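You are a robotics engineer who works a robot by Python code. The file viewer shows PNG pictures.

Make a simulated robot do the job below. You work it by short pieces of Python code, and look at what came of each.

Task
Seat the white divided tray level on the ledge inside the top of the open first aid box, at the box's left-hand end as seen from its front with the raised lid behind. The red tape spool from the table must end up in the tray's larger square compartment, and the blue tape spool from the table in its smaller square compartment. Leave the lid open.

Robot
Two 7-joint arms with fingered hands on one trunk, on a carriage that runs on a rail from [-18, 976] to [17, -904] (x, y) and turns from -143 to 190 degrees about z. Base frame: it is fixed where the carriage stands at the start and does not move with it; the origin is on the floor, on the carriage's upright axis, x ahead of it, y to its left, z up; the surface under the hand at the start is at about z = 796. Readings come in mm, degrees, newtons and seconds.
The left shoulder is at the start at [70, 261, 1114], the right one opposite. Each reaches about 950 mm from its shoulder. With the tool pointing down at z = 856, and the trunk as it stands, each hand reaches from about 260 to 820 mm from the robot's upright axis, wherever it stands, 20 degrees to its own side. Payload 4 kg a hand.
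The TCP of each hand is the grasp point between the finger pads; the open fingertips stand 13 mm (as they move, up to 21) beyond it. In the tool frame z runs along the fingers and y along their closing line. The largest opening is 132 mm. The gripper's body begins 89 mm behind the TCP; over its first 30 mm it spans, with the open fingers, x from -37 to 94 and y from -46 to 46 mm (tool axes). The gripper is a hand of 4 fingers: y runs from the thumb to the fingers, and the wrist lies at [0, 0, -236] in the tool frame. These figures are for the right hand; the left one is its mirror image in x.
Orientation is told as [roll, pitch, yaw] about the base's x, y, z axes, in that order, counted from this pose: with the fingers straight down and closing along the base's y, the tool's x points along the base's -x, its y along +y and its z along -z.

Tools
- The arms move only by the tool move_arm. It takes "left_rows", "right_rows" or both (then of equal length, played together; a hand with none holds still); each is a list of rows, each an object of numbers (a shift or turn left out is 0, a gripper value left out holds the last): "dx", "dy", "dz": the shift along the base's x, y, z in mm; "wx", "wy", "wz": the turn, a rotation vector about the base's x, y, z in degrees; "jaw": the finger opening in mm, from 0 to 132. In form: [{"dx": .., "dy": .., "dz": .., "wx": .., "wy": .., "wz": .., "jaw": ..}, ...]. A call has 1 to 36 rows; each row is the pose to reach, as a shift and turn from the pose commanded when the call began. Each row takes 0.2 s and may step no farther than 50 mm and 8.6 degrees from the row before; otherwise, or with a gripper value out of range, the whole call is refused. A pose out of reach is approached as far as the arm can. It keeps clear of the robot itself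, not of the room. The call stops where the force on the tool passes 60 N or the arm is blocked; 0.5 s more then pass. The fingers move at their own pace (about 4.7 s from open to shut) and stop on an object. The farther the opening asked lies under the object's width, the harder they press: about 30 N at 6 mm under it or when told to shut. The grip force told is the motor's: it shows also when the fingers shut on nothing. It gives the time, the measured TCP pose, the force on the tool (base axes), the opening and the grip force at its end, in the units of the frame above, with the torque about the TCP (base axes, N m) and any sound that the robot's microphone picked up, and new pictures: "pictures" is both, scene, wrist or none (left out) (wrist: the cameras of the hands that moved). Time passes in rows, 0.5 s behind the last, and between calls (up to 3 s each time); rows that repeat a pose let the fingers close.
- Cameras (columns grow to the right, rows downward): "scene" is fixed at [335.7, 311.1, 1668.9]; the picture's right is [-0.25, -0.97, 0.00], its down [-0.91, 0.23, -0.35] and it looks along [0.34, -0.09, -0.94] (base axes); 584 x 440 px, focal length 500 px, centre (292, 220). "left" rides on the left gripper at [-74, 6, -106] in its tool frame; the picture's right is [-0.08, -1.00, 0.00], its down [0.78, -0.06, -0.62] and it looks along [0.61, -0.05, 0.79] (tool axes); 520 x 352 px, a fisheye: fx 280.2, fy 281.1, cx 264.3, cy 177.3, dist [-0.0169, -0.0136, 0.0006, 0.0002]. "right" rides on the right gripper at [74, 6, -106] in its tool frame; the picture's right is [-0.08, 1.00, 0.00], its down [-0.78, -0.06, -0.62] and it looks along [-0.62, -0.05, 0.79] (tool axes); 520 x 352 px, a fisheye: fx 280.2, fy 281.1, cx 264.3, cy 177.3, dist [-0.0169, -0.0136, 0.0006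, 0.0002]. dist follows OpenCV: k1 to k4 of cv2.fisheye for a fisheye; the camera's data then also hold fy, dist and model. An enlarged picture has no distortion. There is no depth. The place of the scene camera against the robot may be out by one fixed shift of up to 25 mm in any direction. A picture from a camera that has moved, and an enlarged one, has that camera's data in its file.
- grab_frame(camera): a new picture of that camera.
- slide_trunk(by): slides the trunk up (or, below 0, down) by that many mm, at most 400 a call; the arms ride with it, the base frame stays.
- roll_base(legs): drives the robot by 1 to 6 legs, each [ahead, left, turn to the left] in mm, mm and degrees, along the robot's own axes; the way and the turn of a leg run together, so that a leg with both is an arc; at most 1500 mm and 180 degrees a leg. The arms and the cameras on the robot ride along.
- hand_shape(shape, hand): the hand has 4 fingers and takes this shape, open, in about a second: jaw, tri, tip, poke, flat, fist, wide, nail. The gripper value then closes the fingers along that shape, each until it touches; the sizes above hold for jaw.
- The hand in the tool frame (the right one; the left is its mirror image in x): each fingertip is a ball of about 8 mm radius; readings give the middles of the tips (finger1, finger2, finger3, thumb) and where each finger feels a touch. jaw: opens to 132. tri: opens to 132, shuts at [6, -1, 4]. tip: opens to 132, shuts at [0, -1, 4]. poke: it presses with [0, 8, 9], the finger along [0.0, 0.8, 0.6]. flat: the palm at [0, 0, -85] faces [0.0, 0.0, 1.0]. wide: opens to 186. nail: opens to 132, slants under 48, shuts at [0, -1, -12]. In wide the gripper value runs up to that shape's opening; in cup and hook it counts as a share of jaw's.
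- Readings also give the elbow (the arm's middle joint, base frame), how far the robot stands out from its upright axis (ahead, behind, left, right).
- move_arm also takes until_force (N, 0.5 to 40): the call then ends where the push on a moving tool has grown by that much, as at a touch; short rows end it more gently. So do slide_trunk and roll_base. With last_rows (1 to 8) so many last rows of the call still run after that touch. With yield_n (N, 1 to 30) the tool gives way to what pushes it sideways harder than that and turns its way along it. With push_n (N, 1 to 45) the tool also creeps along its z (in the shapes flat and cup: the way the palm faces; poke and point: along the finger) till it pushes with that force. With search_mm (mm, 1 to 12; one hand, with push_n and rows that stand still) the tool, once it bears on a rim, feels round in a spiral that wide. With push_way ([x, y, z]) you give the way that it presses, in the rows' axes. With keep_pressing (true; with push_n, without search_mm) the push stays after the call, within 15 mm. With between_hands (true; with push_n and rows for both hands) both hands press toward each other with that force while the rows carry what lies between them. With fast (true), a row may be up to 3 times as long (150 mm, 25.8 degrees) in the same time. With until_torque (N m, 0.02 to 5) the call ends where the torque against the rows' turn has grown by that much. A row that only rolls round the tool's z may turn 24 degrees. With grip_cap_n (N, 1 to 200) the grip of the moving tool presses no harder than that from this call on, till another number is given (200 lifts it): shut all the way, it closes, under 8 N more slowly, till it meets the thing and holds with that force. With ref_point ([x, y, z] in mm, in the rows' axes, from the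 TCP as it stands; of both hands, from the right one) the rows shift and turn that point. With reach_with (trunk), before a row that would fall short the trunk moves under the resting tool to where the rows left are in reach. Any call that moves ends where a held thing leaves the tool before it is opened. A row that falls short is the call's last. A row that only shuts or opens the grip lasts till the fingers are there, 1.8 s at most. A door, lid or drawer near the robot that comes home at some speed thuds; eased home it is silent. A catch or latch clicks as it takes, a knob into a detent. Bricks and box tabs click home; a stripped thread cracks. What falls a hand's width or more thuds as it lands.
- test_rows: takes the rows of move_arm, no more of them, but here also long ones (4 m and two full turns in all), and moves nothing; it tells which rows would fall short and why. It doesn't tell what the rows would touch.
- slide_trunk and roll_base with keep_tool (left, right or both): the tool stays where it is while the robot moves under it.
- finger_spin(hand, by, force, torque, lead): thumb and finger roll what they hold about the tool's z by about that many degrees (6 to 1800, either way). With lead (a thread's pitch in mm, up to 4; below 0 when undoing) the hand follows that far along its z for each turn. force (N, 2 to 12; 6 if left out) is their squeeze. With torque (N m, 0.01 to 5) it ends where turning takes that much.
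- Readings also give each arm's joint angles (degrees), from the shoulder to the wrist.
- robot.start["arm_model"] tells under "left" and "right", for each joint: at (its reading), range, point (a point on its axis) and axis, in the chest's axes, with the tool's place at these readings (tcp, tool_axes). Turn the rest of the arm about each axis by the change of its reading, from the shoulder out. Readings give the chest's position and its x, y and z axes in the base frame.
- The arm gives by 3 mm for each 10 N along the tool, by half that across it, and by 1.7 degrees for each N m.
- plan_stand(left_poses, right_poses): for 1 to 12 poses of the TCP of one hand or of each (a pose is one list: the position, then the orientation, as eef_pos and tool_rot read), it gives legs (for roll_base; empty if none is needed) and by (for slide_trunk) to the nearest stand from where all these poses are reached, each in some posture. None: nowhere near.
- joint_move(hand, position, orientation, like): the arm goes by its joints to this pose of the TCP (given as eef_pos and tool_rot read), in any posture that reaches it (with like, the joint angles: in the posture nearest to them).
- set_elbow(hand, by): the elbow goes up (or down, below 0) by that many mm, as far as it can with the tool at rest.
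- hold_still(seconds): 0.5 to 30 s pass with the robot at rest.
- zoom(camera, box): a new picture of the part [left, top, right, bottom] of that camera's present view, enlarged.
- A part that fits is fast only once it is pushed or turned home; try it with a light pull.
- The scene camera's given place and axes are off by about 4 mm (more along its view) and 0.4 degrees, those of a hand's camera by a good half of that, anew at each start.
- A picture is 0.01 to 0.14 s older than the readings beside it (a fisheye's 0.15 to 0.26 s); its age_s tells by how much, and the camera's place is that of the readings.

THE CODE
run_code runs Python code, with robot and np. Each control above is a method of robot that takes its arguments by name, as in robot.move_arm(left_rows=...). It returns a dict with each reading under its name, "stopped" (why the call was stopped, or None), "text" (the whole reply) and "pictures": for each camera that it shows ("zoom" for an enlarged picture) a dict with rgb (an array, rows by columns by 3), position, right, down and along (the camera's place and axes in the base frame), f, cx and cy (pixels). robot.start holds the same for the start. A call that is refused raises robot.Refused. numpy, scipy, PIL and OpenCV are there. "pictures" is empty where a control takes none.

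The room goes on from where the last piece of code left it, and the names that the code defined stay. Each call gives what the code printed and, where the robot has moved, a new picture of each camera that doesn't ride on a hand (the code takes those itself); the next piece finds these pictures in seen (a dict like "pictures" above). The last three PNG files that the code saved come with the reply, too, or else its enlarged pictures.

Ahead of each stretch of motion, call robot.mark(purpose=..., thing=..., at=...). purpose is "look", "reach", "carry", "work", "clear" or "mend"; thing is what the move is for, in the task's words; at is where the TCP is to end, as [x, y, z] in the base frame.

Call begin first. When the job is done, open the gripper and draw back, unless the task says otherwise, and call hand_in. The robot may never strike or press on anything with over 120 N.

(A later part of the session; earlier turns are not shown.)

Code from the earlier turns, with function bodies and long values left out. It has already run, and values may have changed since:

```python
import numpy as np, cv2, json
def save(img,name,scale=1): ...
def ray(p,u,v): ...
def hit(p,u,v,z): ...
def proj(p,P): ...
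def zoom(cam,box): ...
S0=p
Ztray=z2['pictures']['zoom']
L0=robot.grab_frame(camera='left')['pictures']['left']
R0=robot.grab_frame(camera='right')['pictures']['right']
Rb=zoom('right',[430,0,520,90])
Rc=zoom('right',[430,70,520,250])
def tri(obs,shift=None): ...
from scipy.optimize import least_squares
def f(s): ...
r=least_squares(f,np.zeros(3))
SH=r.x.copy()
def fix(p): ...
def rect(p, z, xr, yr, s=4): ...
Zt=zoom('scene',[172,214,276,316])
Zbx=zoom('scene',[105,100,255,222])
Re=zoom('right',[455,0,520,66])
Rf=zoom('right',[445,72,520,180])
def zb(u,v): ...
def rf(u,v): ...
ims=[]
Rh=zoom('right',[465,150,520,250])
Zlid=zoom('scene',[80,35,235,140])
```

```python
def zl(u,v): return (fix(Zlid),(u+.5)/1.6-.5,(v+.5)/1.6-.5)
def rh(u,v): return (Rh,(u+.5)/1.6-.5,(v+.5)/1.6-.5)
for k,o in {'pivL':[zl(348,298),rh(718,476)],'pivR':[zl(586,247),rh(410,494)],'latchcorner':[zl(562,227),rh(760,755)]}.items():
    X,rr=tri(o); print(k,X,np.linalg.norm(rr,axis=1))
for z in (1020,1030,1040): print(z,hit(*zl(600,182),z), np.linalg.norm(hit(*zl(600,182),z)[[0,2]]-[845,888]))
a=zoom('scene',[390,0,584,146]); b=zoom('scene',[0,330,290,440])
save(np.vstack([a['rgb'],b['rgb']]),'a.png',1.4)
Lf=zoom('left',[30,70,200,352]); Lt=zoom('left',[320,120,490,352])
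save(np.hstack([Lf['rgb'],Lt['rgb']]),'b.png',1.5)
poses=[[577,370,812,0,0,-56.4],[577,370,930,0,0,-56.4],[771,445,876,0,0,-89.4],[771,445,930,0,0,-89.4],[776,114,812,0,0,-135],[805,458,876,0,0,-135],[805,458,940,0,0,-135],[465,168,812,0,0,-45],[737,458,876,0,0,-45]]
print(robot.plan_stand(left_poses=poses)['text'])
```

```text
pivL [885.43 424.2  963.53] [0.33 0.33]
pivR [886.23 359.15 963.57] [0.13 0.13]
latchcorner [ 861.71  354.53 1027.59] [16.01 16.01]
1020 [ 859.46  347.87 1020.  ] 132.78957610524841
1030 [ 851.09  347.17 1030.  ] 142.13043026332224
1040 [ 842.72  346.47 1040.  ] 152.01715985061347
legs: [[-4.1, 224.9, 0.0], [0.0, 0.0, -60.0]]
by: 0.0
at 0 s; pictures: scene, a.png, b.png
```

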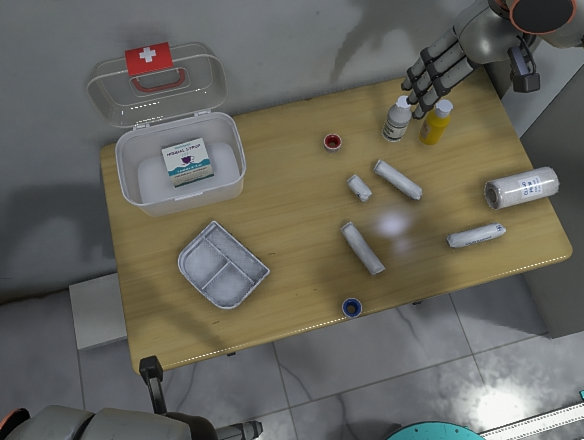

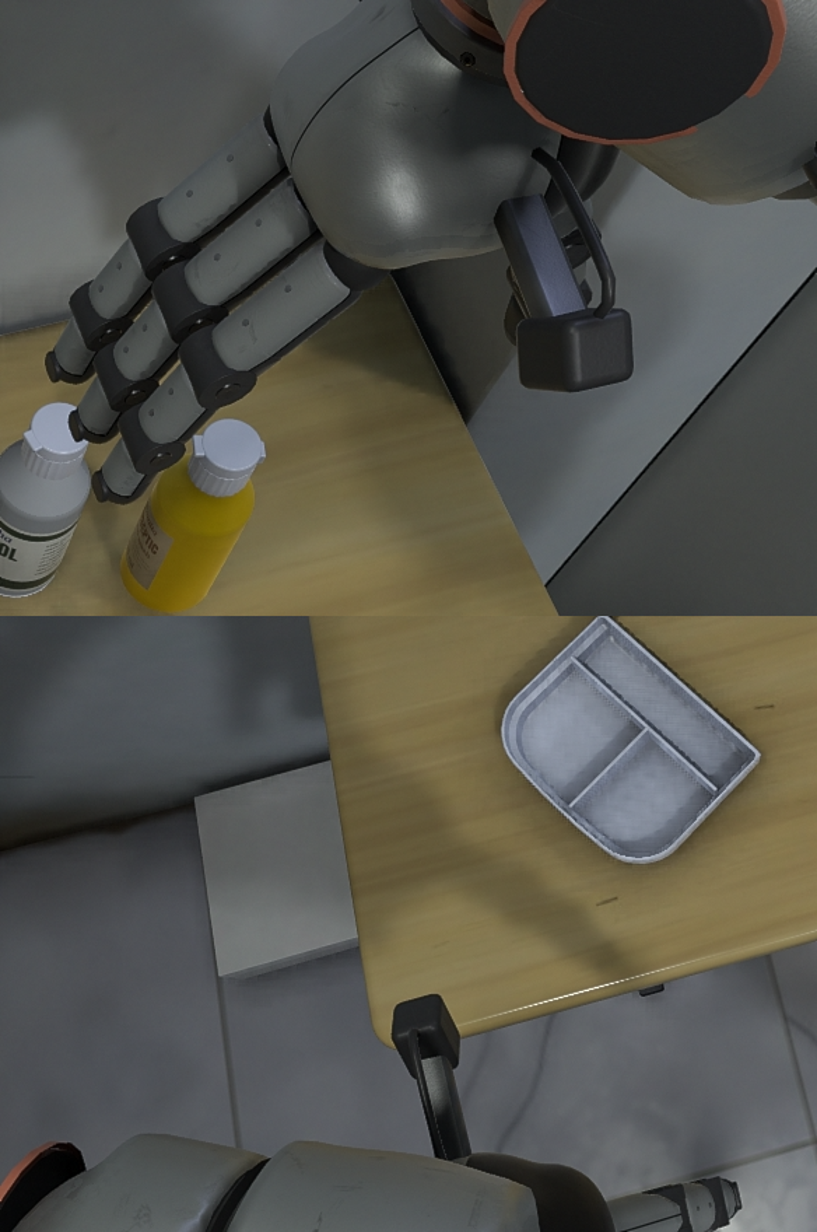

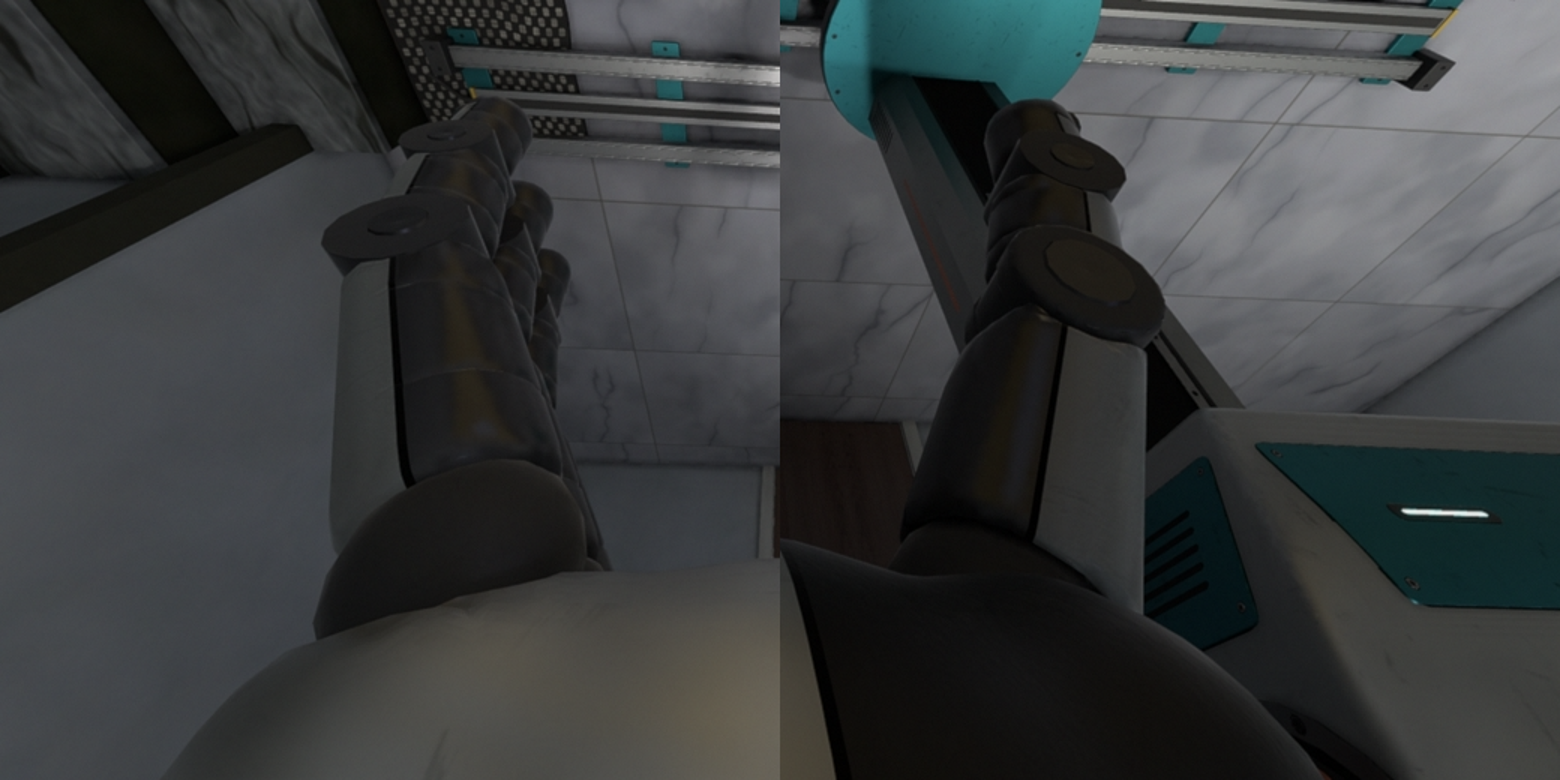

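```python
def rect2(p,z,xr,yr,s,g):
    xs=np.arange(xr[1],xr[0],-1/s); ys=np.arange(yr[1],yr[0],-1/s)
    Y,X=np.meshgrid(ys,xs); P=np.stack([X.ravel(),Y.ravel(),np.full(X.size,z)],1)
    uv=proj(p,P).astype(np.float32); uv[(P-p['position'])@p['along']<1]=-50
    im=cv2.remap(np.ascontiguousarray(p['rgb']).astype(np.uint8),uv[:,0].reshape(X.shape),uv[:,1].reshape(X.shape),cv2.INTER_CUBIC)
    for x in range(int(np.ceil(xr[0]/g)*g),int(xr[1]),g):
        v=int((xr[1]-x)*s); cv2.putText(im,str(x),(2,v+4),0,0.4,(255,0,0),1)
        for y in range(int(np.ceil(yr[0]/g)*g),int(yr[1]),g): cv2.circle(im,(int((yr[1]-y)*s),v),1,(255,0,0),-1)
    for y in range(int(np.ceil(yr[0]/g)*g),int(yr[1]),g): cv2.putText(im,str(y),(int((yr[1]-y)*s)-12,12),0,0.4,(255,0,0),1)
    return im
save(rect2(L0,0,(-1400,1100),(-1200,2200),0.3,200),'a.png')
save(np.hstack([rect2(fix(S0),0,(0,1200),(-1000,1300),0.3,200),rect2(R0,0,(0,1200),(-1400,600),0.3,200)]),'b.png')
save(rect2(fix(S0),797,(400,950),(-350,600),1.2,50),'c.png')
```

```text
at 0 s; pictures: a.png, b.png, c.png
```

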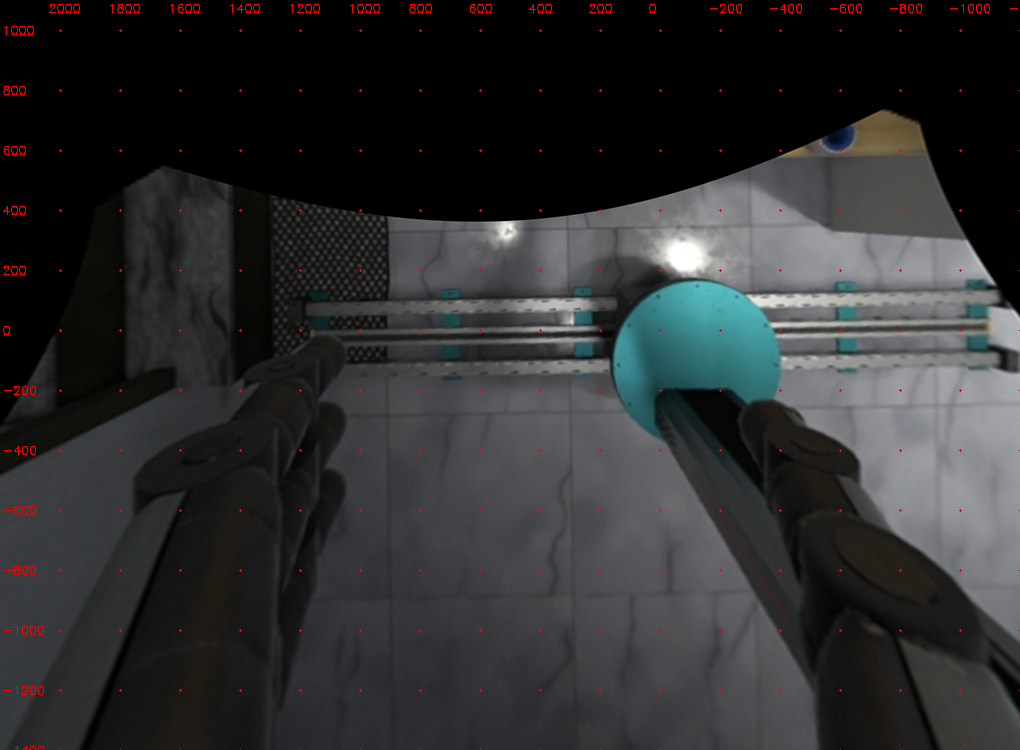

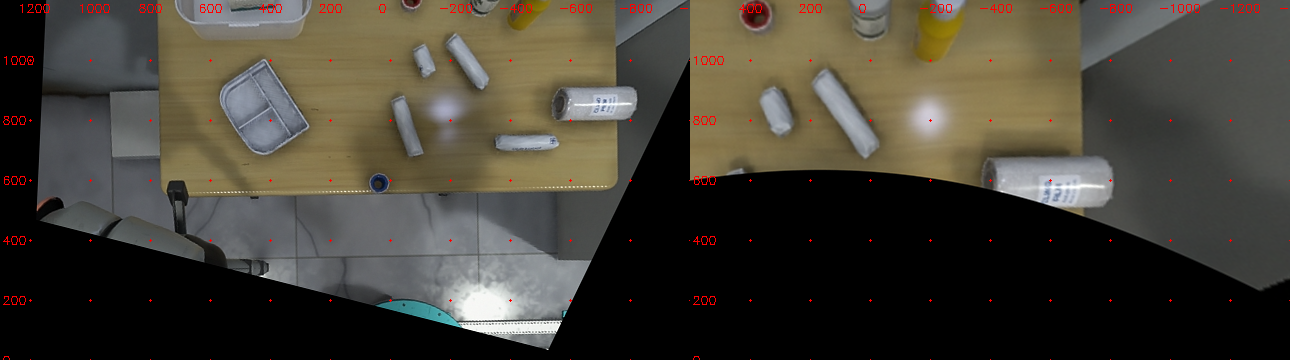

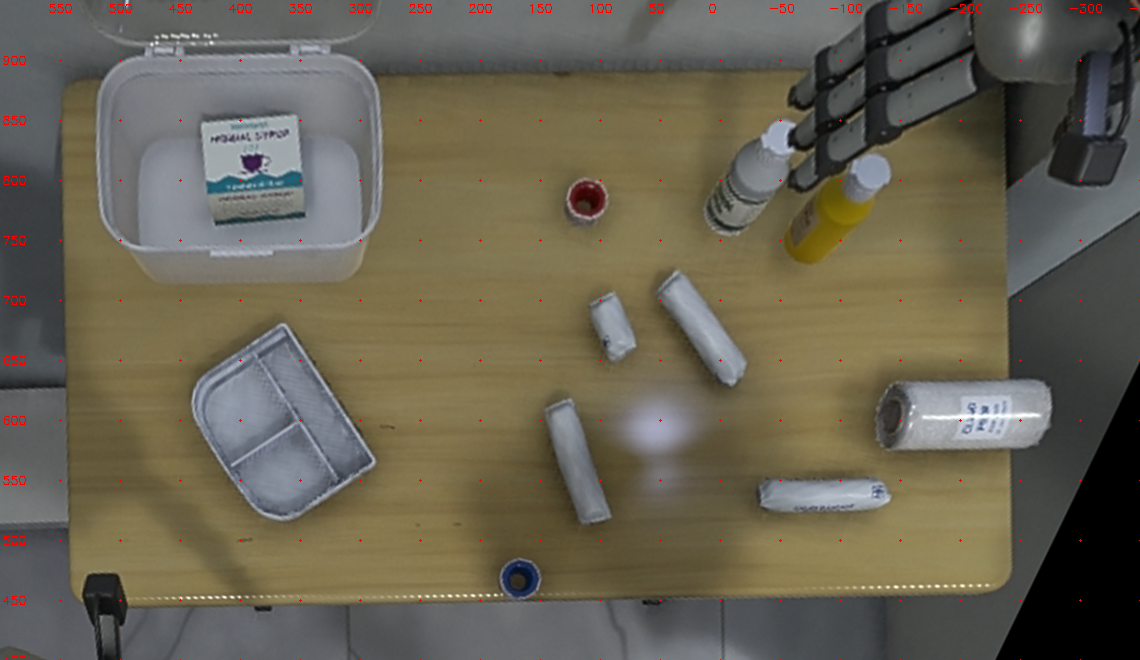

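```python
from scipy.spatial.transform import Rotation as Rot
AM=robot.start['arm_model']
R00=np.diag([-1.,1,-1])
def Rtool(rpy): return Rot.from_euler('xyz',rpy,degrees=True).as_matrix()@R00
def rpy_of(R): return Rot.from_matrix(R@R00.T).as_euler('xyz',degrees=True)
def fk(side,q,stand):
    m=AM[side]; R=np.eye(3); t=np.zeros(3); pts=[]
    for i in range(7):
        a=np.array(m['axis'][i]); a=a/np.linalg.norm(a); p=np.array(m['point'][i]); pts.append(R@p+t)
        Ri=Rot.from_rotvec(a*np.radians(q[i]-m['at'][i])).as_matrix()
        t=t+R@(p-Ri@p); R=R@Ri
    P=R@np.array(m['tcp'])+t; Rt=R@np.array(m['tool_axes']).T
    Rc=Rot.from_euler('z',stand[3],degrees=True).as_matrix(); c=np.array(stand[:3])
    return Rc@P+c,Rc@Rt,np.array(pts)@Rc.T+c
def ik(side,P,R,stand,q0,w=0.02):
    m=AM[side]; rg=np.array(m['range'])
    def f(q):
        p,r,_=fk(side,q,stand)
        return np.concatenate([p-P,5*np.degrees(Rot.from_matrix(r@R.T).as_rotvec()),w*(q-q0),1.0*((q-rg.mean(1))/(np.ptp(rg,axis=1)/2))**4])
    s=least_squares(f,np.clip(q0,rg[:,0]+.5,rg[:,1]-.5),bounds=(rg[:,0],rg[:,1]))
    return s.x,np.linalg.norm(s.fun[:6])
seq=[('tp',[577,370,900],[0,0,123.6]),('tp',[577,370,815],[0,0,123.6]),('tplace hi',[768,440,925],[0,0,90.6]),('tplace',[768,440,880],[0,0,90.6]),('rp',[776,114,812],[0,-15,30]),('rpl hi',[800,458,930],[0,-15,45]),('rpl',[800,458,878],[0,-15,45]),('bp',[465,168,812],[0,0,0]),('bpl',[737,458,878],[0,0,-41])]
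for st in ([-7,400,1113,30],[-8,450,1113,25],[-8,450,1113,35],[-9,500,1113,30],[-7,400,1113,45]):
    print(st); q=np.array(AM['right']['at'])
    for n,P,e in seq:
        q,err=ik('right',np.array(P,float),Rtool(e),st,q); print('  ',n,q.round(0),round(err,1),fk('right',q,st)[2][3].round(0))
print(robot.plan_stand(right_poses=[P+e for n,P,e in seq])['text'])
```

```text
[-7, 400, 1113, 30]
   tp [  82.   62.  -77.  128.   91.  -97. -118.] 0.0 [ 514.   34. 1094.]
   tp [  76.   62.  -85.  128.   80.  -88. -119.] 0.0 [ 511.   33. 1067.]
   tplace hi [  92.   41.  -85.   78.   90.  -96. -113.] 0.0 [ 556.  171. 1125.]
   tplace [  90.   41.  -89.   79.   90.  -91. -112.] 0.0 [ 556.  169. 1113.]
   rp [ 81.  85. -92.  99.  83. -64. -74.] 0.0 [ 425.  -77. 1101.]
   rpl hi [ 94.  45. -90.  85.  86. -79. -65.] 0.0 [ 551.  140. 1133.]
   rpl [ 90.  46. -92.  85.  83. -74. -65.] 0.0 [ 551.  139. 1110.]
   bp [ 140.  108. -147.  144.   80.  -97.  -17.] 40.1 [ 324. -125. 1018.]
   bpl [ 106.   38. -115.   85.  104.  -76.   24.] 0.0 [ 550.  179. 1186.]
[-8, 450, 1113, 25]
   tp [  82.   62.  -77.  127.   91.  -97. -124.] 0.0 [ 481.   43. 1093.]
   tp [  76.   62.  -85.  126.   81.  -88. -124.] 0.0 [ 477.   41. 1067.]
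   tplace hi [  92.   38.  -85.   77.   90.  -96. -117.] 0.0 [ 535.  189. 1126.]
   tplace [  90.   38.  -89.   77.   90.  -91. -117.] 0.0 [ 535.  187. 1113.]
   rp [ 81.  79. -91.  92.  86. -65. -81.] 0.0 [ 407.  -42. 1096.]
   rpl hi [ 94.  43. -90.  83.  87. -79. -70.] 0.0 [ 529.  158. 1132.]
   rpl [ 89.  43. -91.  83.  84. -74. -69.] 0.0 [ 529.  156. 1109.]
   bp [ 141.  110. -147.  144.   77.  -98.  -24.] 21.1 [ 270. -101. 1009.]
   bpl [ 105.   37. -114.   84.  104.  -77.   19.] 0.0 [ 529.  193. 1184.]
[-8, 450, 1113, 35]
   tp [  83.   79.  -77.  135.   93.  -95. -122.] 0.0 [ 488.   39. 1107.]
   tp [  74.   79.  -85.  134.   80.  -85. -123.] 0.0 [ 487.   40. 1087.]
   tplace hi [  91.   56.  -84.   89.   91.  -97. -112.] 0.0 [ 558.  171. 1121.]
   tplace [  89.   57.  -88.   90.   90.  -91. -112.] 0.0 [ 557.  168. 1111.]
   rp [ 83.  96. -95.  98.  87. -62. -82.] 0.0 [ 407.  -34. 1111.]
   rpl hi [ 96.  61. -92.  94.  87. -79. -66.] 0.0 [ 548.  143. 1133.]
   rpl [ 91.  61. -93.  95.  84. -74. -65.] 0.0 [ 548.  141. 1114.]
   bp [ 139.  133. -131.  144.   74. -115.  -35.] 36.8 [248. -40. 920.]
   bpl [ 106.   55. -112.   96.   98.  -80.   25.] 0.0 [ 554.  171. 1165.]
[-9, 500, 1113, 30]
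   tp [  82.   78.  -77.  133.   93.  -95. -129.] 0.0 [ 452.   51. 1106.]
   tp [  74.   78.  -84.  132.   81.  -85. -129.] 0.0 [ 452.   51. 1086.]
   tplace hi [  91.   53.  -84.   87.   91.  -97. -117.] 0.0 [ 536.  189. 1122.]
   tplace [  89.   54.  -89.   88.   90.  -91. -117.] 0.0 [ 535.  187. 1111.]
   rp [ 82.  90. -93.  90.  90. -63. -89.] 0.0 [ 395.    2. 1107.]
   rpl hi [ 95.  58. -91.  92.  88. -79. -71.] 0.0 [ 525.  162. 1132.]
   rpl [ 90.  58. -92.  92.  85. -74. -70.] 0.0 [ 525.  160. 1112.]
   bp [ 140.  133. -132.  144.   72. -115.  -40.] 14.3 [210. -10. 919.]
   bpl [ 105.   53. -111.   95.   98.  -80.   20.] 0.0 [ 532.  187. 1165.]
[-7, 400, 1113, 45]
   tp [  85.   88.  -79.  140.   94.  -93. -117.] 0.0 [ 519.   32. 1115.]
   tp [  75.   88.  -87.  139.   80.  -82. -117.] 0.0 [ 521.   34. 1102.]
   tplace hi [  91.   67.  -84.   96.   91.  -97. -107.] 0.0 [ 584.  152. 1120.]
   tplace [  89.   68.  -88.   96.   90.  -91. -107.] 0.0 [ 583.  150. 1111.]
   rp [  86.  109. -100.  105.   84.  -62.  -78.] 0.0 [ 417.  -57. 1114.]
   rpl hi [ 98.  72. -94. 100.  86. -80. -61.] 0.0 [ 573.  125. 1131.]
   rpl [ 92.  72. -95. 101.  83. -74. -60.] 0.0 [ 573.  124. 1115.]
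   bp [ 132.  141. -122.  144.   77. -115.  -34.] 60.1 [273. -52. 921.]
   bpl [ 106.   66. -111.  102.   95.  -83.   30.] 0.0 [ 582.  153. 1152.]
legs: [[-4.5, 242.9, 0.0], [0.0, 0.0, 60.0]]
by: 0.0
at 0 s; pictures: scene
```

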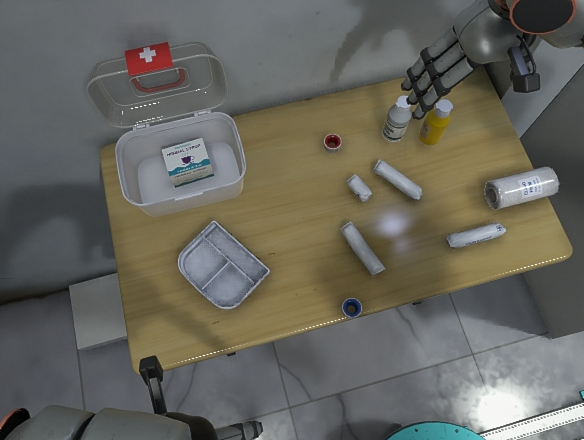

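```python
for st in ([-9,500,1113,10],[-9,520,1113,15],[-10,560,1113,12],[-10,560,1113,18]):
    print(st,'left elbow',fk('left',AM['left']['at'],st)[2][3].round(0),'left tcp',fk('left',AM['left']['at'],st)[0].round(0),'right tcp',fk('right',AM['right']['at'],st)[0].round(0)); q=np.array(AM['right']['at'])
    for n,P,e in seq:
        q,err=ik('right',np.array(P,float),Rtool(e),st,q); print('  ',n,q.round(0),round(err,1),fk('right',q,st)[2][3].round(0))
Lw=zoom('left',[0,0,170,170]); save(np.clip(Lw['rgb'].astype(float)*2.2,0,255),'a.png',1.5)
print({k:v for k,v in Lw.items() if k!='rgb'})
```

```text
[-9, 500, 1113, 10] left elbow [ -75. 1097. 1269.] left tcp [234. 980. 995.] right tcp [ 654.  596. 1089.]
   tp [  84.   45.  -79.  116.   89.  -98. -134.] 0.0 [ 426.   64. 1091.]
   tp [  80.   46.  -87.  115.   81.  -89. -134.] 0.0 [ 422.   63. 1063.]
   tplace hi [  93.   15.  -87.   53.   90.  -95. -132.] 0.0 [ 479.  256. 1133.]
   tplace [  90.   15.  -90.   54.   90.  -90. -131.] 0.0 [ 479.  253. 1114.]
   rp [ 80.  55. -86.  73.  86. -70. -92.] 0.0 [ 388.   13. 1075.]
   rpl hi [ 92.  21. -86.  62.  88. -80. -83.] 0.0 [ 477.  217. 1129.]
   rpl [ 88.  21. -88.  63.  86. -76. -83.] 0.0 [ 477.  215. 1103.]
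   bp [ 80.  83. -93. 138.  80. -82. -24.] 0.0 [ 245.  -91. 1098.]
   bpl [ 90.  19. -90.  66.  90. -90.   9.] 0.0 [ 478.  231. 1114.]
[-9, 520, 1113, 15] left elbow [-127. 1109. 1269.] left tcp [ 191. 1019.  995.] right tcp [ 643.  673. 1089.]
   tp [  83.   56.  -77.  122.   90.  -98. -133.] 0.0 [ 426.   64. 1091.]
   tp [  77.   56.  -85.  121.   81.  -89. -134.] 0.0 [ 422.   63. 1065.]
   tplace hi [  92.   28.  -86.   67.   90.  -96. -127.] 0.0 [ 496.  232. 1129.]
   tplace [  90.   28.  -90.   67.   90.  -90. -127.] 0.0 [ 496.  230. 1114.]
   rp [ 80.  65. -88.  77.  88. -68. -93.] 0.0 [ 387.   20. 1083.]
   rpl hi [ 93.  33. -88.  73.  89. -79. -80.] 0.0 [ 490.  200. 1130.]
   rpl [ 89.  33. -89.  74.  86. -75. -79.] 0.0 [ 489.  198. 1106.]
   bp [ 80.  94. -94. 140.  79. -80. -28.] 0.0 [ 228.  -74. 1110.]
   bpl [ 91.  31. -91.  77.  91. -90.  12.] 0.0 [ 493.  215. 1117.]
[-10, 560, 1113, 12] left elbow [ -97. 1154. 1269.] left tcp [ 216. 1048.  995.] right tcp [ 649.  679. 1089.]
   tp [  83.   57.  -77.  120.   90.  -98. -139.] 0.0 [ 399.   79. 1092.]
   tp [  78.   57.  -85.  119.   81.  -88. -139.] 0.0 [ 395.   79. 1066.]
   tplace hi [  92.   27.  -86.   64.   90.  -96. -131.] 0.0 [ 480.  254. 1130.]
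   tplace [  90.   27.  -90.   65.   90.  -90. -131.] 0.0 [ 480.  251. 1114.]
   rp [  80.   60.  -86.   68.   90.  -69. -101.] 0.0 [ 382.   62. 1080.]
   rpl hi [ 93.  32. -87.  70.  89. -80. -84.] 0.0 [ 473.  222. 1130.]
   rpl [ 88.  32. -89.  71.  87. -75. -84.] 0.0 [ 473.  220. 1105.]
   bp [ 80.  93. -94. 135.  81. -80. -35.] 0.0 [ 201.  -44. 1109.]
   bpl [ 91.  30. -91.  75.  91. -90.   8.] 0.0 [ 477.  233. 1117.]
[-10, 560, 1113, 18] left elbow [-159. 1142. 1269.] left tcp [ 164. 1069.  995.] right tcp [ 633.  747. 1089.]
   tp [  82.   67.  -76.  125.   91.  -97. -137.] 0.0 [ 406.   74. 1096.]
   tp [  75.   66.  -84.  124.   81.  -87. -138.] 0.0 [ 403.   74. 1072.]
   tplace hi [  92.   39.  -85.   74.   90.  -96. -127.] 0.0 [ 497.  231. 1126.]
   tplace [  90.   39.  -89.   75.   90.  -91. -127.] 0.0 [ 496.  229. 1113.]
   rp [ 80.  71. -88.  75.  91. -67. -99.] 0.0 [ 384.   53. 1089.]
   rpl hi [ 93.  43. -88.  80.  89. -79. -80.] 0.0 [ 487.  203. 1130.]
   rpl [ 89.  44. -90.  80.  87. -75. -80.] 0.0 [ 487.  201. 1107.]
   bp [ 80. 104. -95. 138.  80. -78. -36.] 0.0 [ 197.  -36. 1121.]
   bpl [ 91.  41. -92.  84.  91. -89.  12.] 0.0 [ 492.  216. 1119.]
{'position': array([ 397.7,  437.3, 1103.5]), 'right': array([ 0.08, -1.  , -0.  ]), 'down': array([-0.79, -0.06,  0.62]), 'along': array([-0.61, -0.05, -0.79]), 'f': 245.6, 'cx': 526.4, 'cy': 526.4, 'age_s': 0.195}
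at 0 s; pictures: a.png
```

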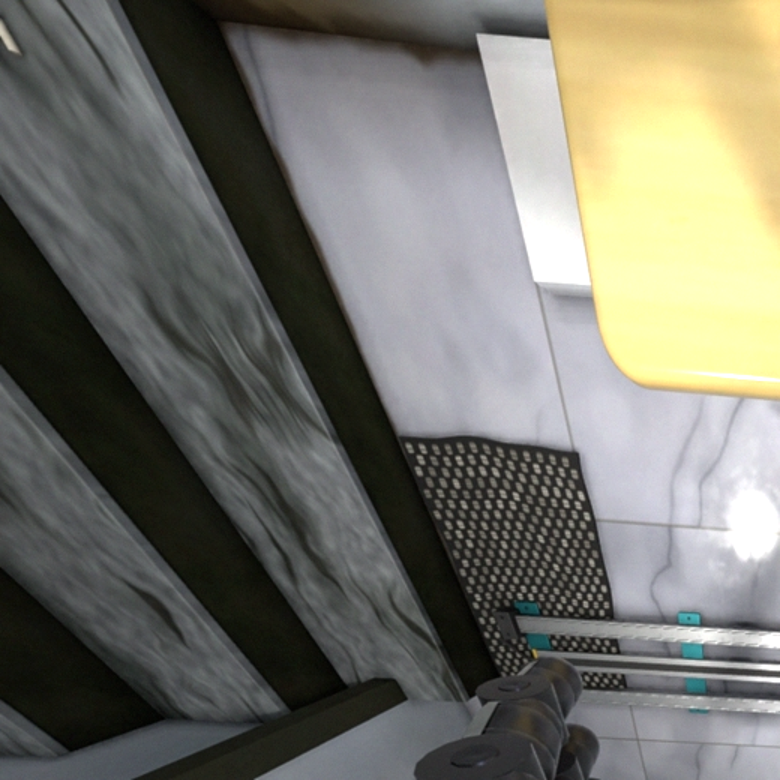

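```python
Lw2=zoom('left',[0,80,140,260]); Lw3=zoom('left',[0,170,220,352])
save(np.clip(np.hstack([Lw2['rgb'],Lw3['rgb']]).astype(float)*2.0,0,255),'a.png',1.5)
save(np.clip(L0['rgb'].astype(float)*1.8,0,255),'b.png',2)
print(hit(Lw,400/1.5,435/1.5,0),hit(Lw,220/1.5,22/1.5,0))
```

```text
[ 444.93 1289.26    0.  ] [ 877.94 1301.61    0.  ]
at 0 s; pictures: a.png, b.png
```

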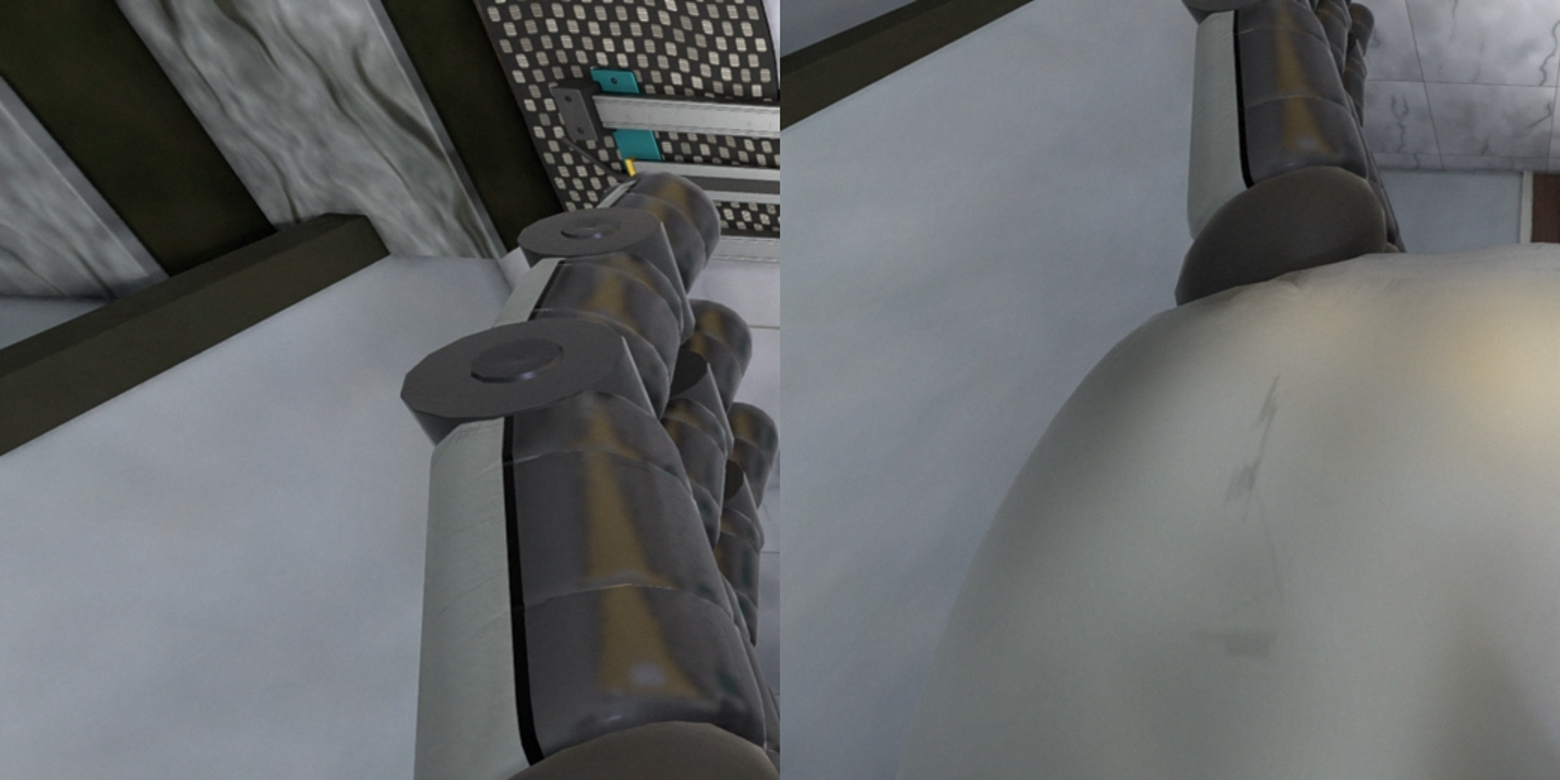

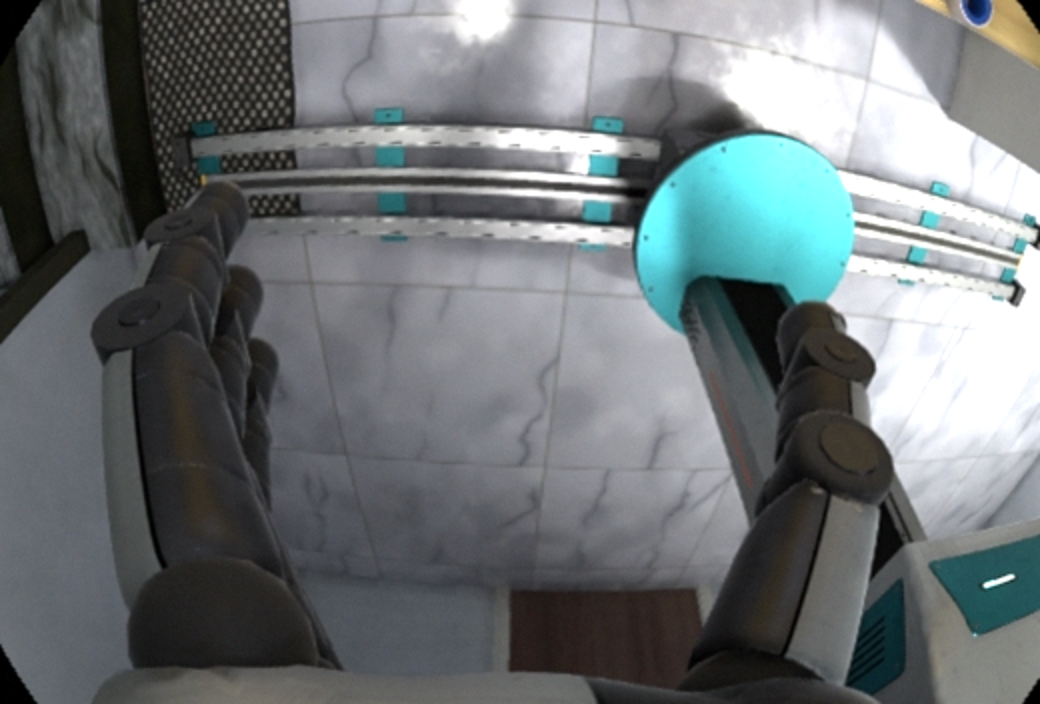

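```python
def show(r,side='right'):
    for k in ('stopped','time_s',side+'_eef_pos',side+'_tool_rot',side+'_contact_force',side+'_moment',side+'_width',side+'_gripper_force',side+'_fingertips',side+'_joint angles',side+'_elbow','chest position','robot x, y, heading'):
        if k in r: print(k,r[k])
    for k in r:
        if k not in robot.start: print('*',k,r[k])
robot.mark(purpose='reach',thing='white divided tray',at=[582,362,814])
r=robot.roll_base(legs=[[-8.9,485,0],[0,0,12]])
print(r['text'])
R1=robot.grab_frame(camera='right')['pictures']['right']; save(R1['rgb'],'a.png',2)
```

```text
time_s: 3.8
left_eef_pos: [220.9, 979.0, 996.5]
left_tool_rot: [0.0, 0.1, 11.6]
left_contact_force: [0.2, -0.6, -1.3]
left_moment: [-0.01, 0.02, 0.01]
left_width: 132.0
left_gripper_force: 0.0
left_shape: jaw
left_fingertips: [[-22.4, 73.6, 4.7], [0.7, 74.4, 5.3], [23.1, 74.7, 4.9], [-0.6, -75.6, 3.4]]
left_joint angles: [22.3, 116.2, -17.8, 125.5, -66.5, 81.4, -65.5]
left_elbow: [-90.5, 1087.7, 1270.6]
right_eef_pos: [650.5, 606.4, 1089.7]
right_tool_rot: [0.1, 0.0, 11.7]
right_contact_force: [0.4, -0.3, 0.0]
right_moment: [0.01, -0.01, -0.01]
right_width: 131.8
right_gripper_force: 0.0
right_shape: jaw
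right_fingertips: [[22.6, 73.8, 5.5], [0.0, 74.1, 5.4], [-23.4, 74.7, 5.1], [0.3, -74.6, 4.4]]
right_joint angles: [99.5, -0.1, -66.2, 58.5, 85.7, -115.2, -30.3]
right_elbow: [464.6, 353.1, 1187.6]
trunk travel left (down, up): [-591.0, 349.0]
robot x, y, heading: [-6.7, 492.1, 11.7]
stands out: [719.0, 415.0, 703.0, 1602.0]
chest position: [-9.4, 492.7, 1113.0]
chest axes: [[0.9794, 0.2018, -0.0004], [-0.2018, 0.9794, 0.0005], [0.0005, -0.0004, 1.0]]
at 4 s; pictures: scene, a.png
```

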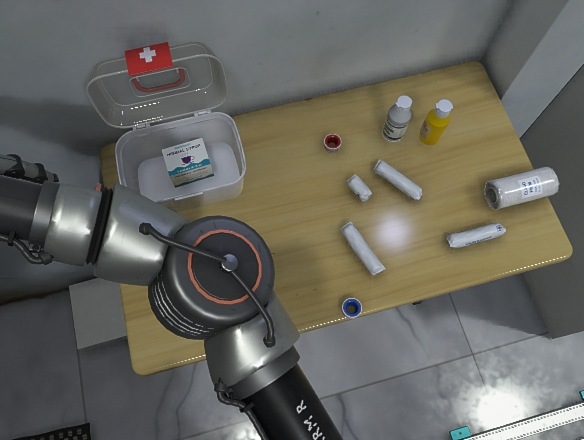

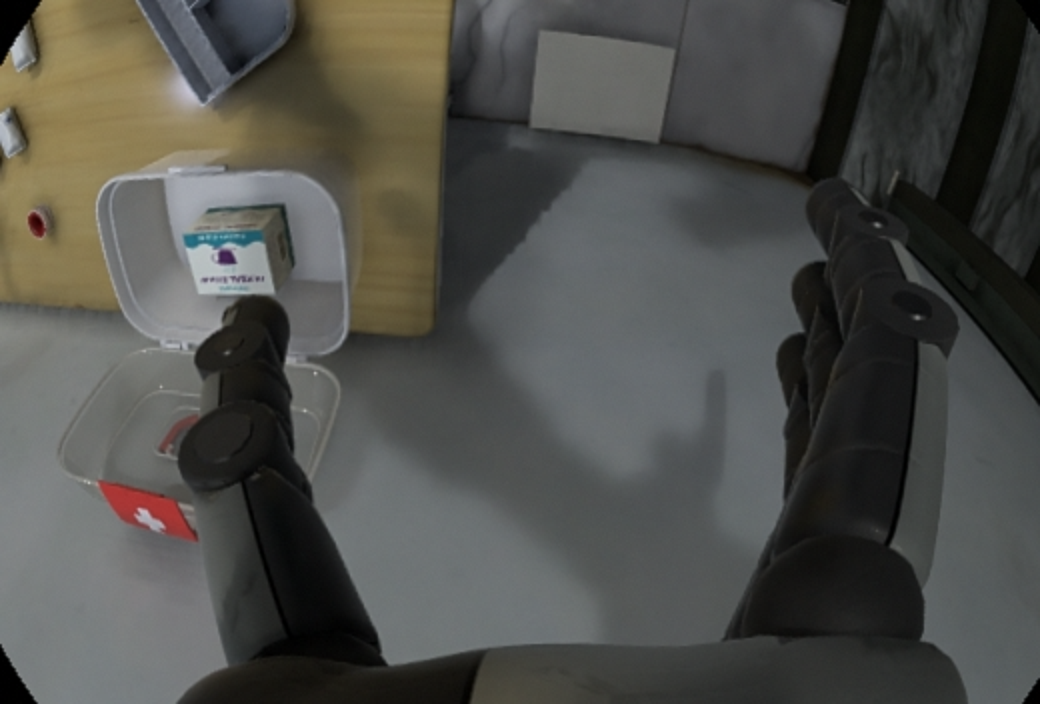

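```python
last=r
R1a=zoom('right',[40,65,185,190]); R1b=zoom('right',[20,165,180,280]); R1c=zoom('right',[60,0,160,60])
save(R1a['rgb'],'a.png',2); save(np.hstack([R1b['rgb'],R1c['rgb']]),'b.png',1.5)
def path_rows(P0,R0_,way,step=42,astep=7.5,ease=True,nmin=1,smooth=0):
    # way: list of (P,R,jaw); polyline sampled evenly, corners rounded by smoothing
    Ps=[np.array(P0,float)]+[np.array(w[0],float) for w in way]; Rs=[R0_]+[w[1] for w in way]
    from scipy.spatial.transform import Slerp
    c=[0]
    for i in range(len(way)):
        c.append(c[-1]+max(np.linalg.norm(Ps[i+1]-Ps[i])/step,np.degrees(Rot.from_matrix(Rs[i+1]@Rs[i].T).magnitude())/astep,1e-3))
    n=max(nmin,int(np.ceil(c[-1]))+(1 if ease else 0))
    w=np.ones(n)
    if ease and n>2: w[0]=w[-1]=0.5
    ts=np.cumsum(w)/w.sum()*c[-1]; ts[-1]=c[-1]
    sl=Slerp(c,Rot.from_matrix(Rs)); rows=[]
    PP=np.array([[np.interp(t,c,[p[k] for p in Ps]) for k in range(3)] for t in np.r_[0,ts]])
    for _ in range(smooth): PP[1:-1]=0.25*PP[:-2]+0.5*PP[1:-1]+0.25*PP[2:]
    for t,P in zip(ts,PP[1:]):
        d=P-Ps[0]; w_=np.degrees((sl(min(t,c[-1]))*Rot.from_matrix(R0_).inv()).as_rotvec())
        row=dict(dx=d[0],dy=d[1],dz=d[2],wx=w_[0],wy=w_[1],wz=w_[2]); row={k:float(v) for k,v in row.items()}
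        j=way[min(np.searchsorted(c,t-1e-9)-1,len(way)-1)][2]
        if j is not None: row['jaw']=float(j)
        rows.append(row)
    return rows
def cur(): return np.array(last['right_eef_pos'],float),Rtool(last['right_tool_rot'])
P,R=cur()
for yaw in (123.6,-56.4):
    rows=path_rows(P,R,[([582,362,870],Rtool([0,0,yaw]),30),([582,362,814],Rtool([0,0,yaw]),30),([582,362,920],Rtool([0,0,yaw]),30),([768,440,920],Rtool([0,0,yaw-33]),30),([768,440,878],Rtool([0,0,yaw-33]),30)])
    print(len(rows),robot.test_rows(right_rows=rows)['text'])
```

```text
26 every row is in reach
right fingertips at the last pose, as now bent (base frame): [[694.0, 417.0, 873.0], [694.0, 440.0, 873.0], [694.0, 463.0, 873.0], [843.0, 442.0, 874.0]]
20 every row is in reach
right fingertips at the last pose, as now bent (base frame): [[842.0, 465.0, 873.0], [842.0, 442.0, 873.0], [842.0, 419.0, 873.0], [693.0, 440.0, 874.0]]
at 4 s; pictures: scene, a.png, b.png
```

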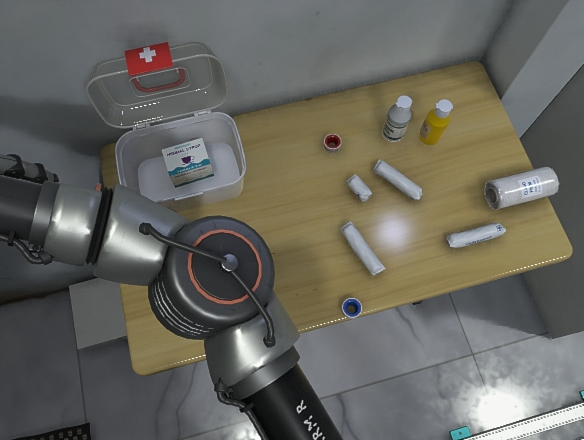

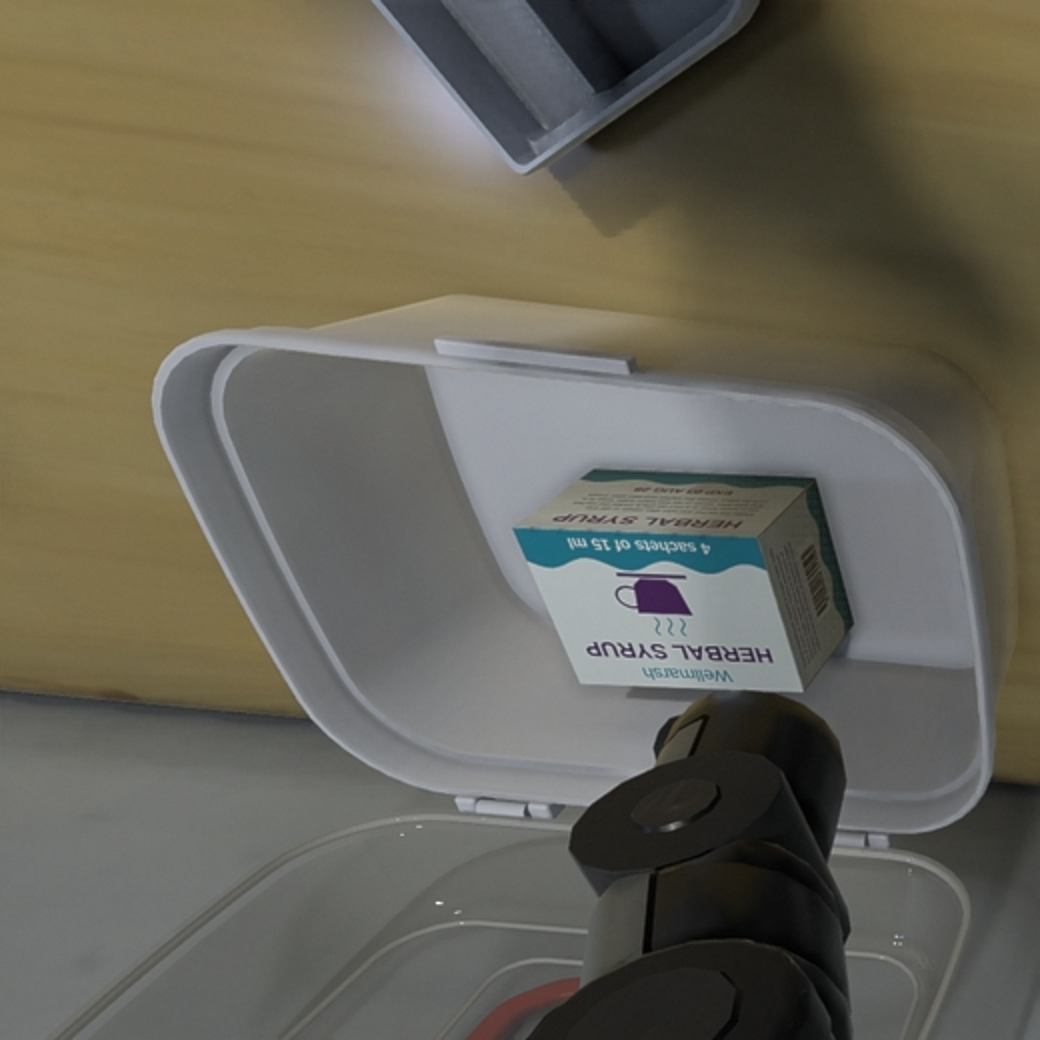

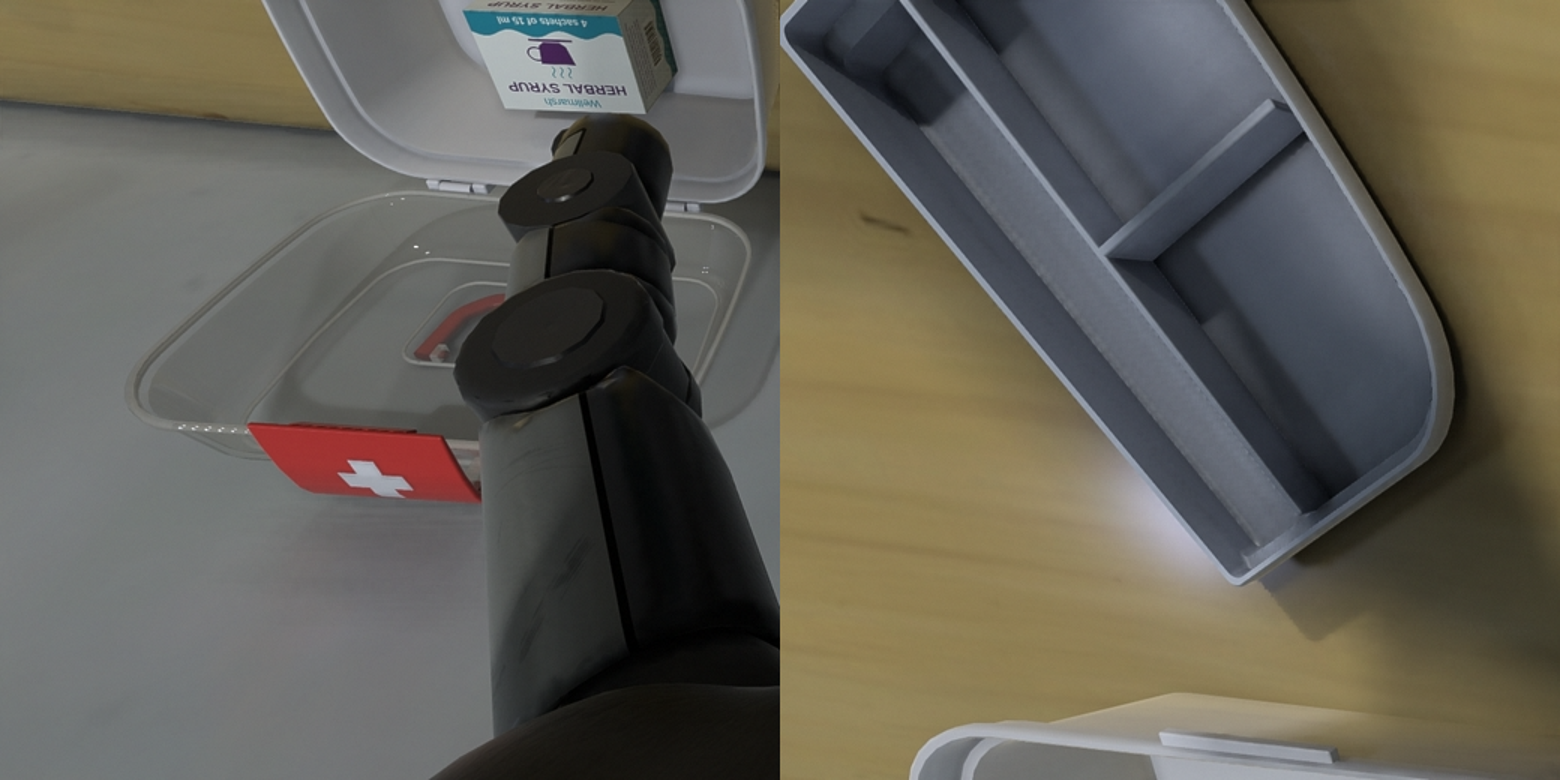

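```python
def r1a(u,v): return (R1a,(u+.5)/2-.5,(v+.5)/2-.5)
def r1b(u,v): return (R1b,(u+.5)/1.5-.5,(v+.5)/1.5-.5)
def r1c(u,v): return (R1c,(u-780+.5)/1.5-.5,(v+.5)/1.5-.5)
OBS={'sy1':[zb(452,358),rf(1303,556),r1a(804,692)],'sy2':[zb(742,274),rf(1065,587),r1a(580,684)],'sy3':[zb(805,461),rf(1137,434),r1a(512,528)],'sy4':[zb(508,551),rf(1401,397),r1a(757,537)],'sybot':[zb(549,633),rf(1265,346),r1a(816,478)],
 'latchcorner':[zl(562,227),r1b(249,424)],'T':[(fix(Ztray),311,206),(Rb,280,353),r1c(1101,252)],'divend':[(fix(Ztray),202,316),(Rb,378,290),r1c(1272,102)],'knot3':[(fix(Ztray),478,175),(Rb,178,367),r1c(885,224)]}
for k,o in OBS.items():
    X,rr=tri(o); print(k,X,np.linalg.norm(rr,axis=1), tri(o[1:])[0] if len(o)>2 else '')
robot.mark(purpose='reach',thing='white divided tray',at=[582,363,815])
last=robot.hand_shape(shape='tip',hand='right'); show(last)
P,R=cur()
rows=path_rows(P,R,[([585,385,950],Rtool([0,0,110]),26),([582,363,865],Rtool([0,0,123.6]),26)],smooth=2)
print(len(rows))
last=robot.move_arm(right_rows=rows,pictures='wrist'); show(last)
R2=robot.grab_frame(camera='right')['pictures']['right']; save(R2['rgb'],'a.png',2)
```

```text
sy1 [815.99 425.99 847.52] [1.79 0.97 1.42] [815.7  427.25 847.42]
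sy2 [822.43 351.22 847.11] [1.29 0.95 1.1 ] [822.36 352.2  847.07]
sy3 [766.78 346.01 846.48] [1.53 0.84 1.16] [766.51 347.14 846.33]
sy4 [760.07 421.11 847.11] [1.78 0.89 1.38] [759.73 422.39 846.99]
sybot [759.94 421.53 799.27] [1.69 0.79 1.28] [759.64 422.69 799.1 ]
latchcorner [ 836.12  358.14 1035.19] [0.24 0.24] 
T [590.95 351.48 817.8 ] [1.77 1.17 1.3 ] [590.7  352.89 817.67]
divend [555.31 405.79 817.77] [2.03 1.13 1.48] [555.01 407.37 817.66]
knot3 [593.5  278.15 794.75] [1.75 0.96 1.2 ] [593.15 279.41 794.42]
stopped None
time_s 4.7
right_eef_pos [650.5, 607.7, 1088.2]
right_tool_rot [0.1, 0.0, 11.7]
right_contact_force [-0.4, -0.1, -0.5]
right_moment [-0.02, 0.02, -0.02]
right_width 131.9
right_gripper_force 0.1
right_fingertips [[23.3, 99.4, -9.2], [0.0, 74.1, 5.4], [-23.1, 99.1, -9.0], [-0.8, -75.8, 4.3]]
right_joint angles [99.5, -0.1, -66.2, 58.5, 85.7, -115.2, -30.3]
right_elbow [464.6, 353.1, 1187.6]
chest position [-9.8, 493.1, 1113.0]
robot x, y, heading [-6.7, 492.2, 11.8]
17
stopped None
time_s 8.6
right_eef_pos [581.1, 362.1, 867.6]
right_tool_rot [-0.1, 0.4, 123.8]
right_contact_force [0.6, -0.6, -0.2]
right_moment [0.02, 0.01, 0.02]
right_width 26.3
right_gripper_force 0.0
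right_fingertips [[22.9, 99.2, -10.0], [0.4, 21.9, 5.3], [-23.0, 100.7, -10.0], [0.6, -23.0, 4.5]]
right_joint angles [85.5, 48.3, -86.3, 116.8, 87.2, -91.8, -133.8]
right_elbow [430.2, 54.3, 1095.2]
chest position [-9.9, 492.9, 1113.9]
robot x, y, heading [-6.6, 492.2, 11.8]
* right joints allow a turn about the tool's z of [300.0, -30.0]
at 9 s; pictures: scene, a.png
```

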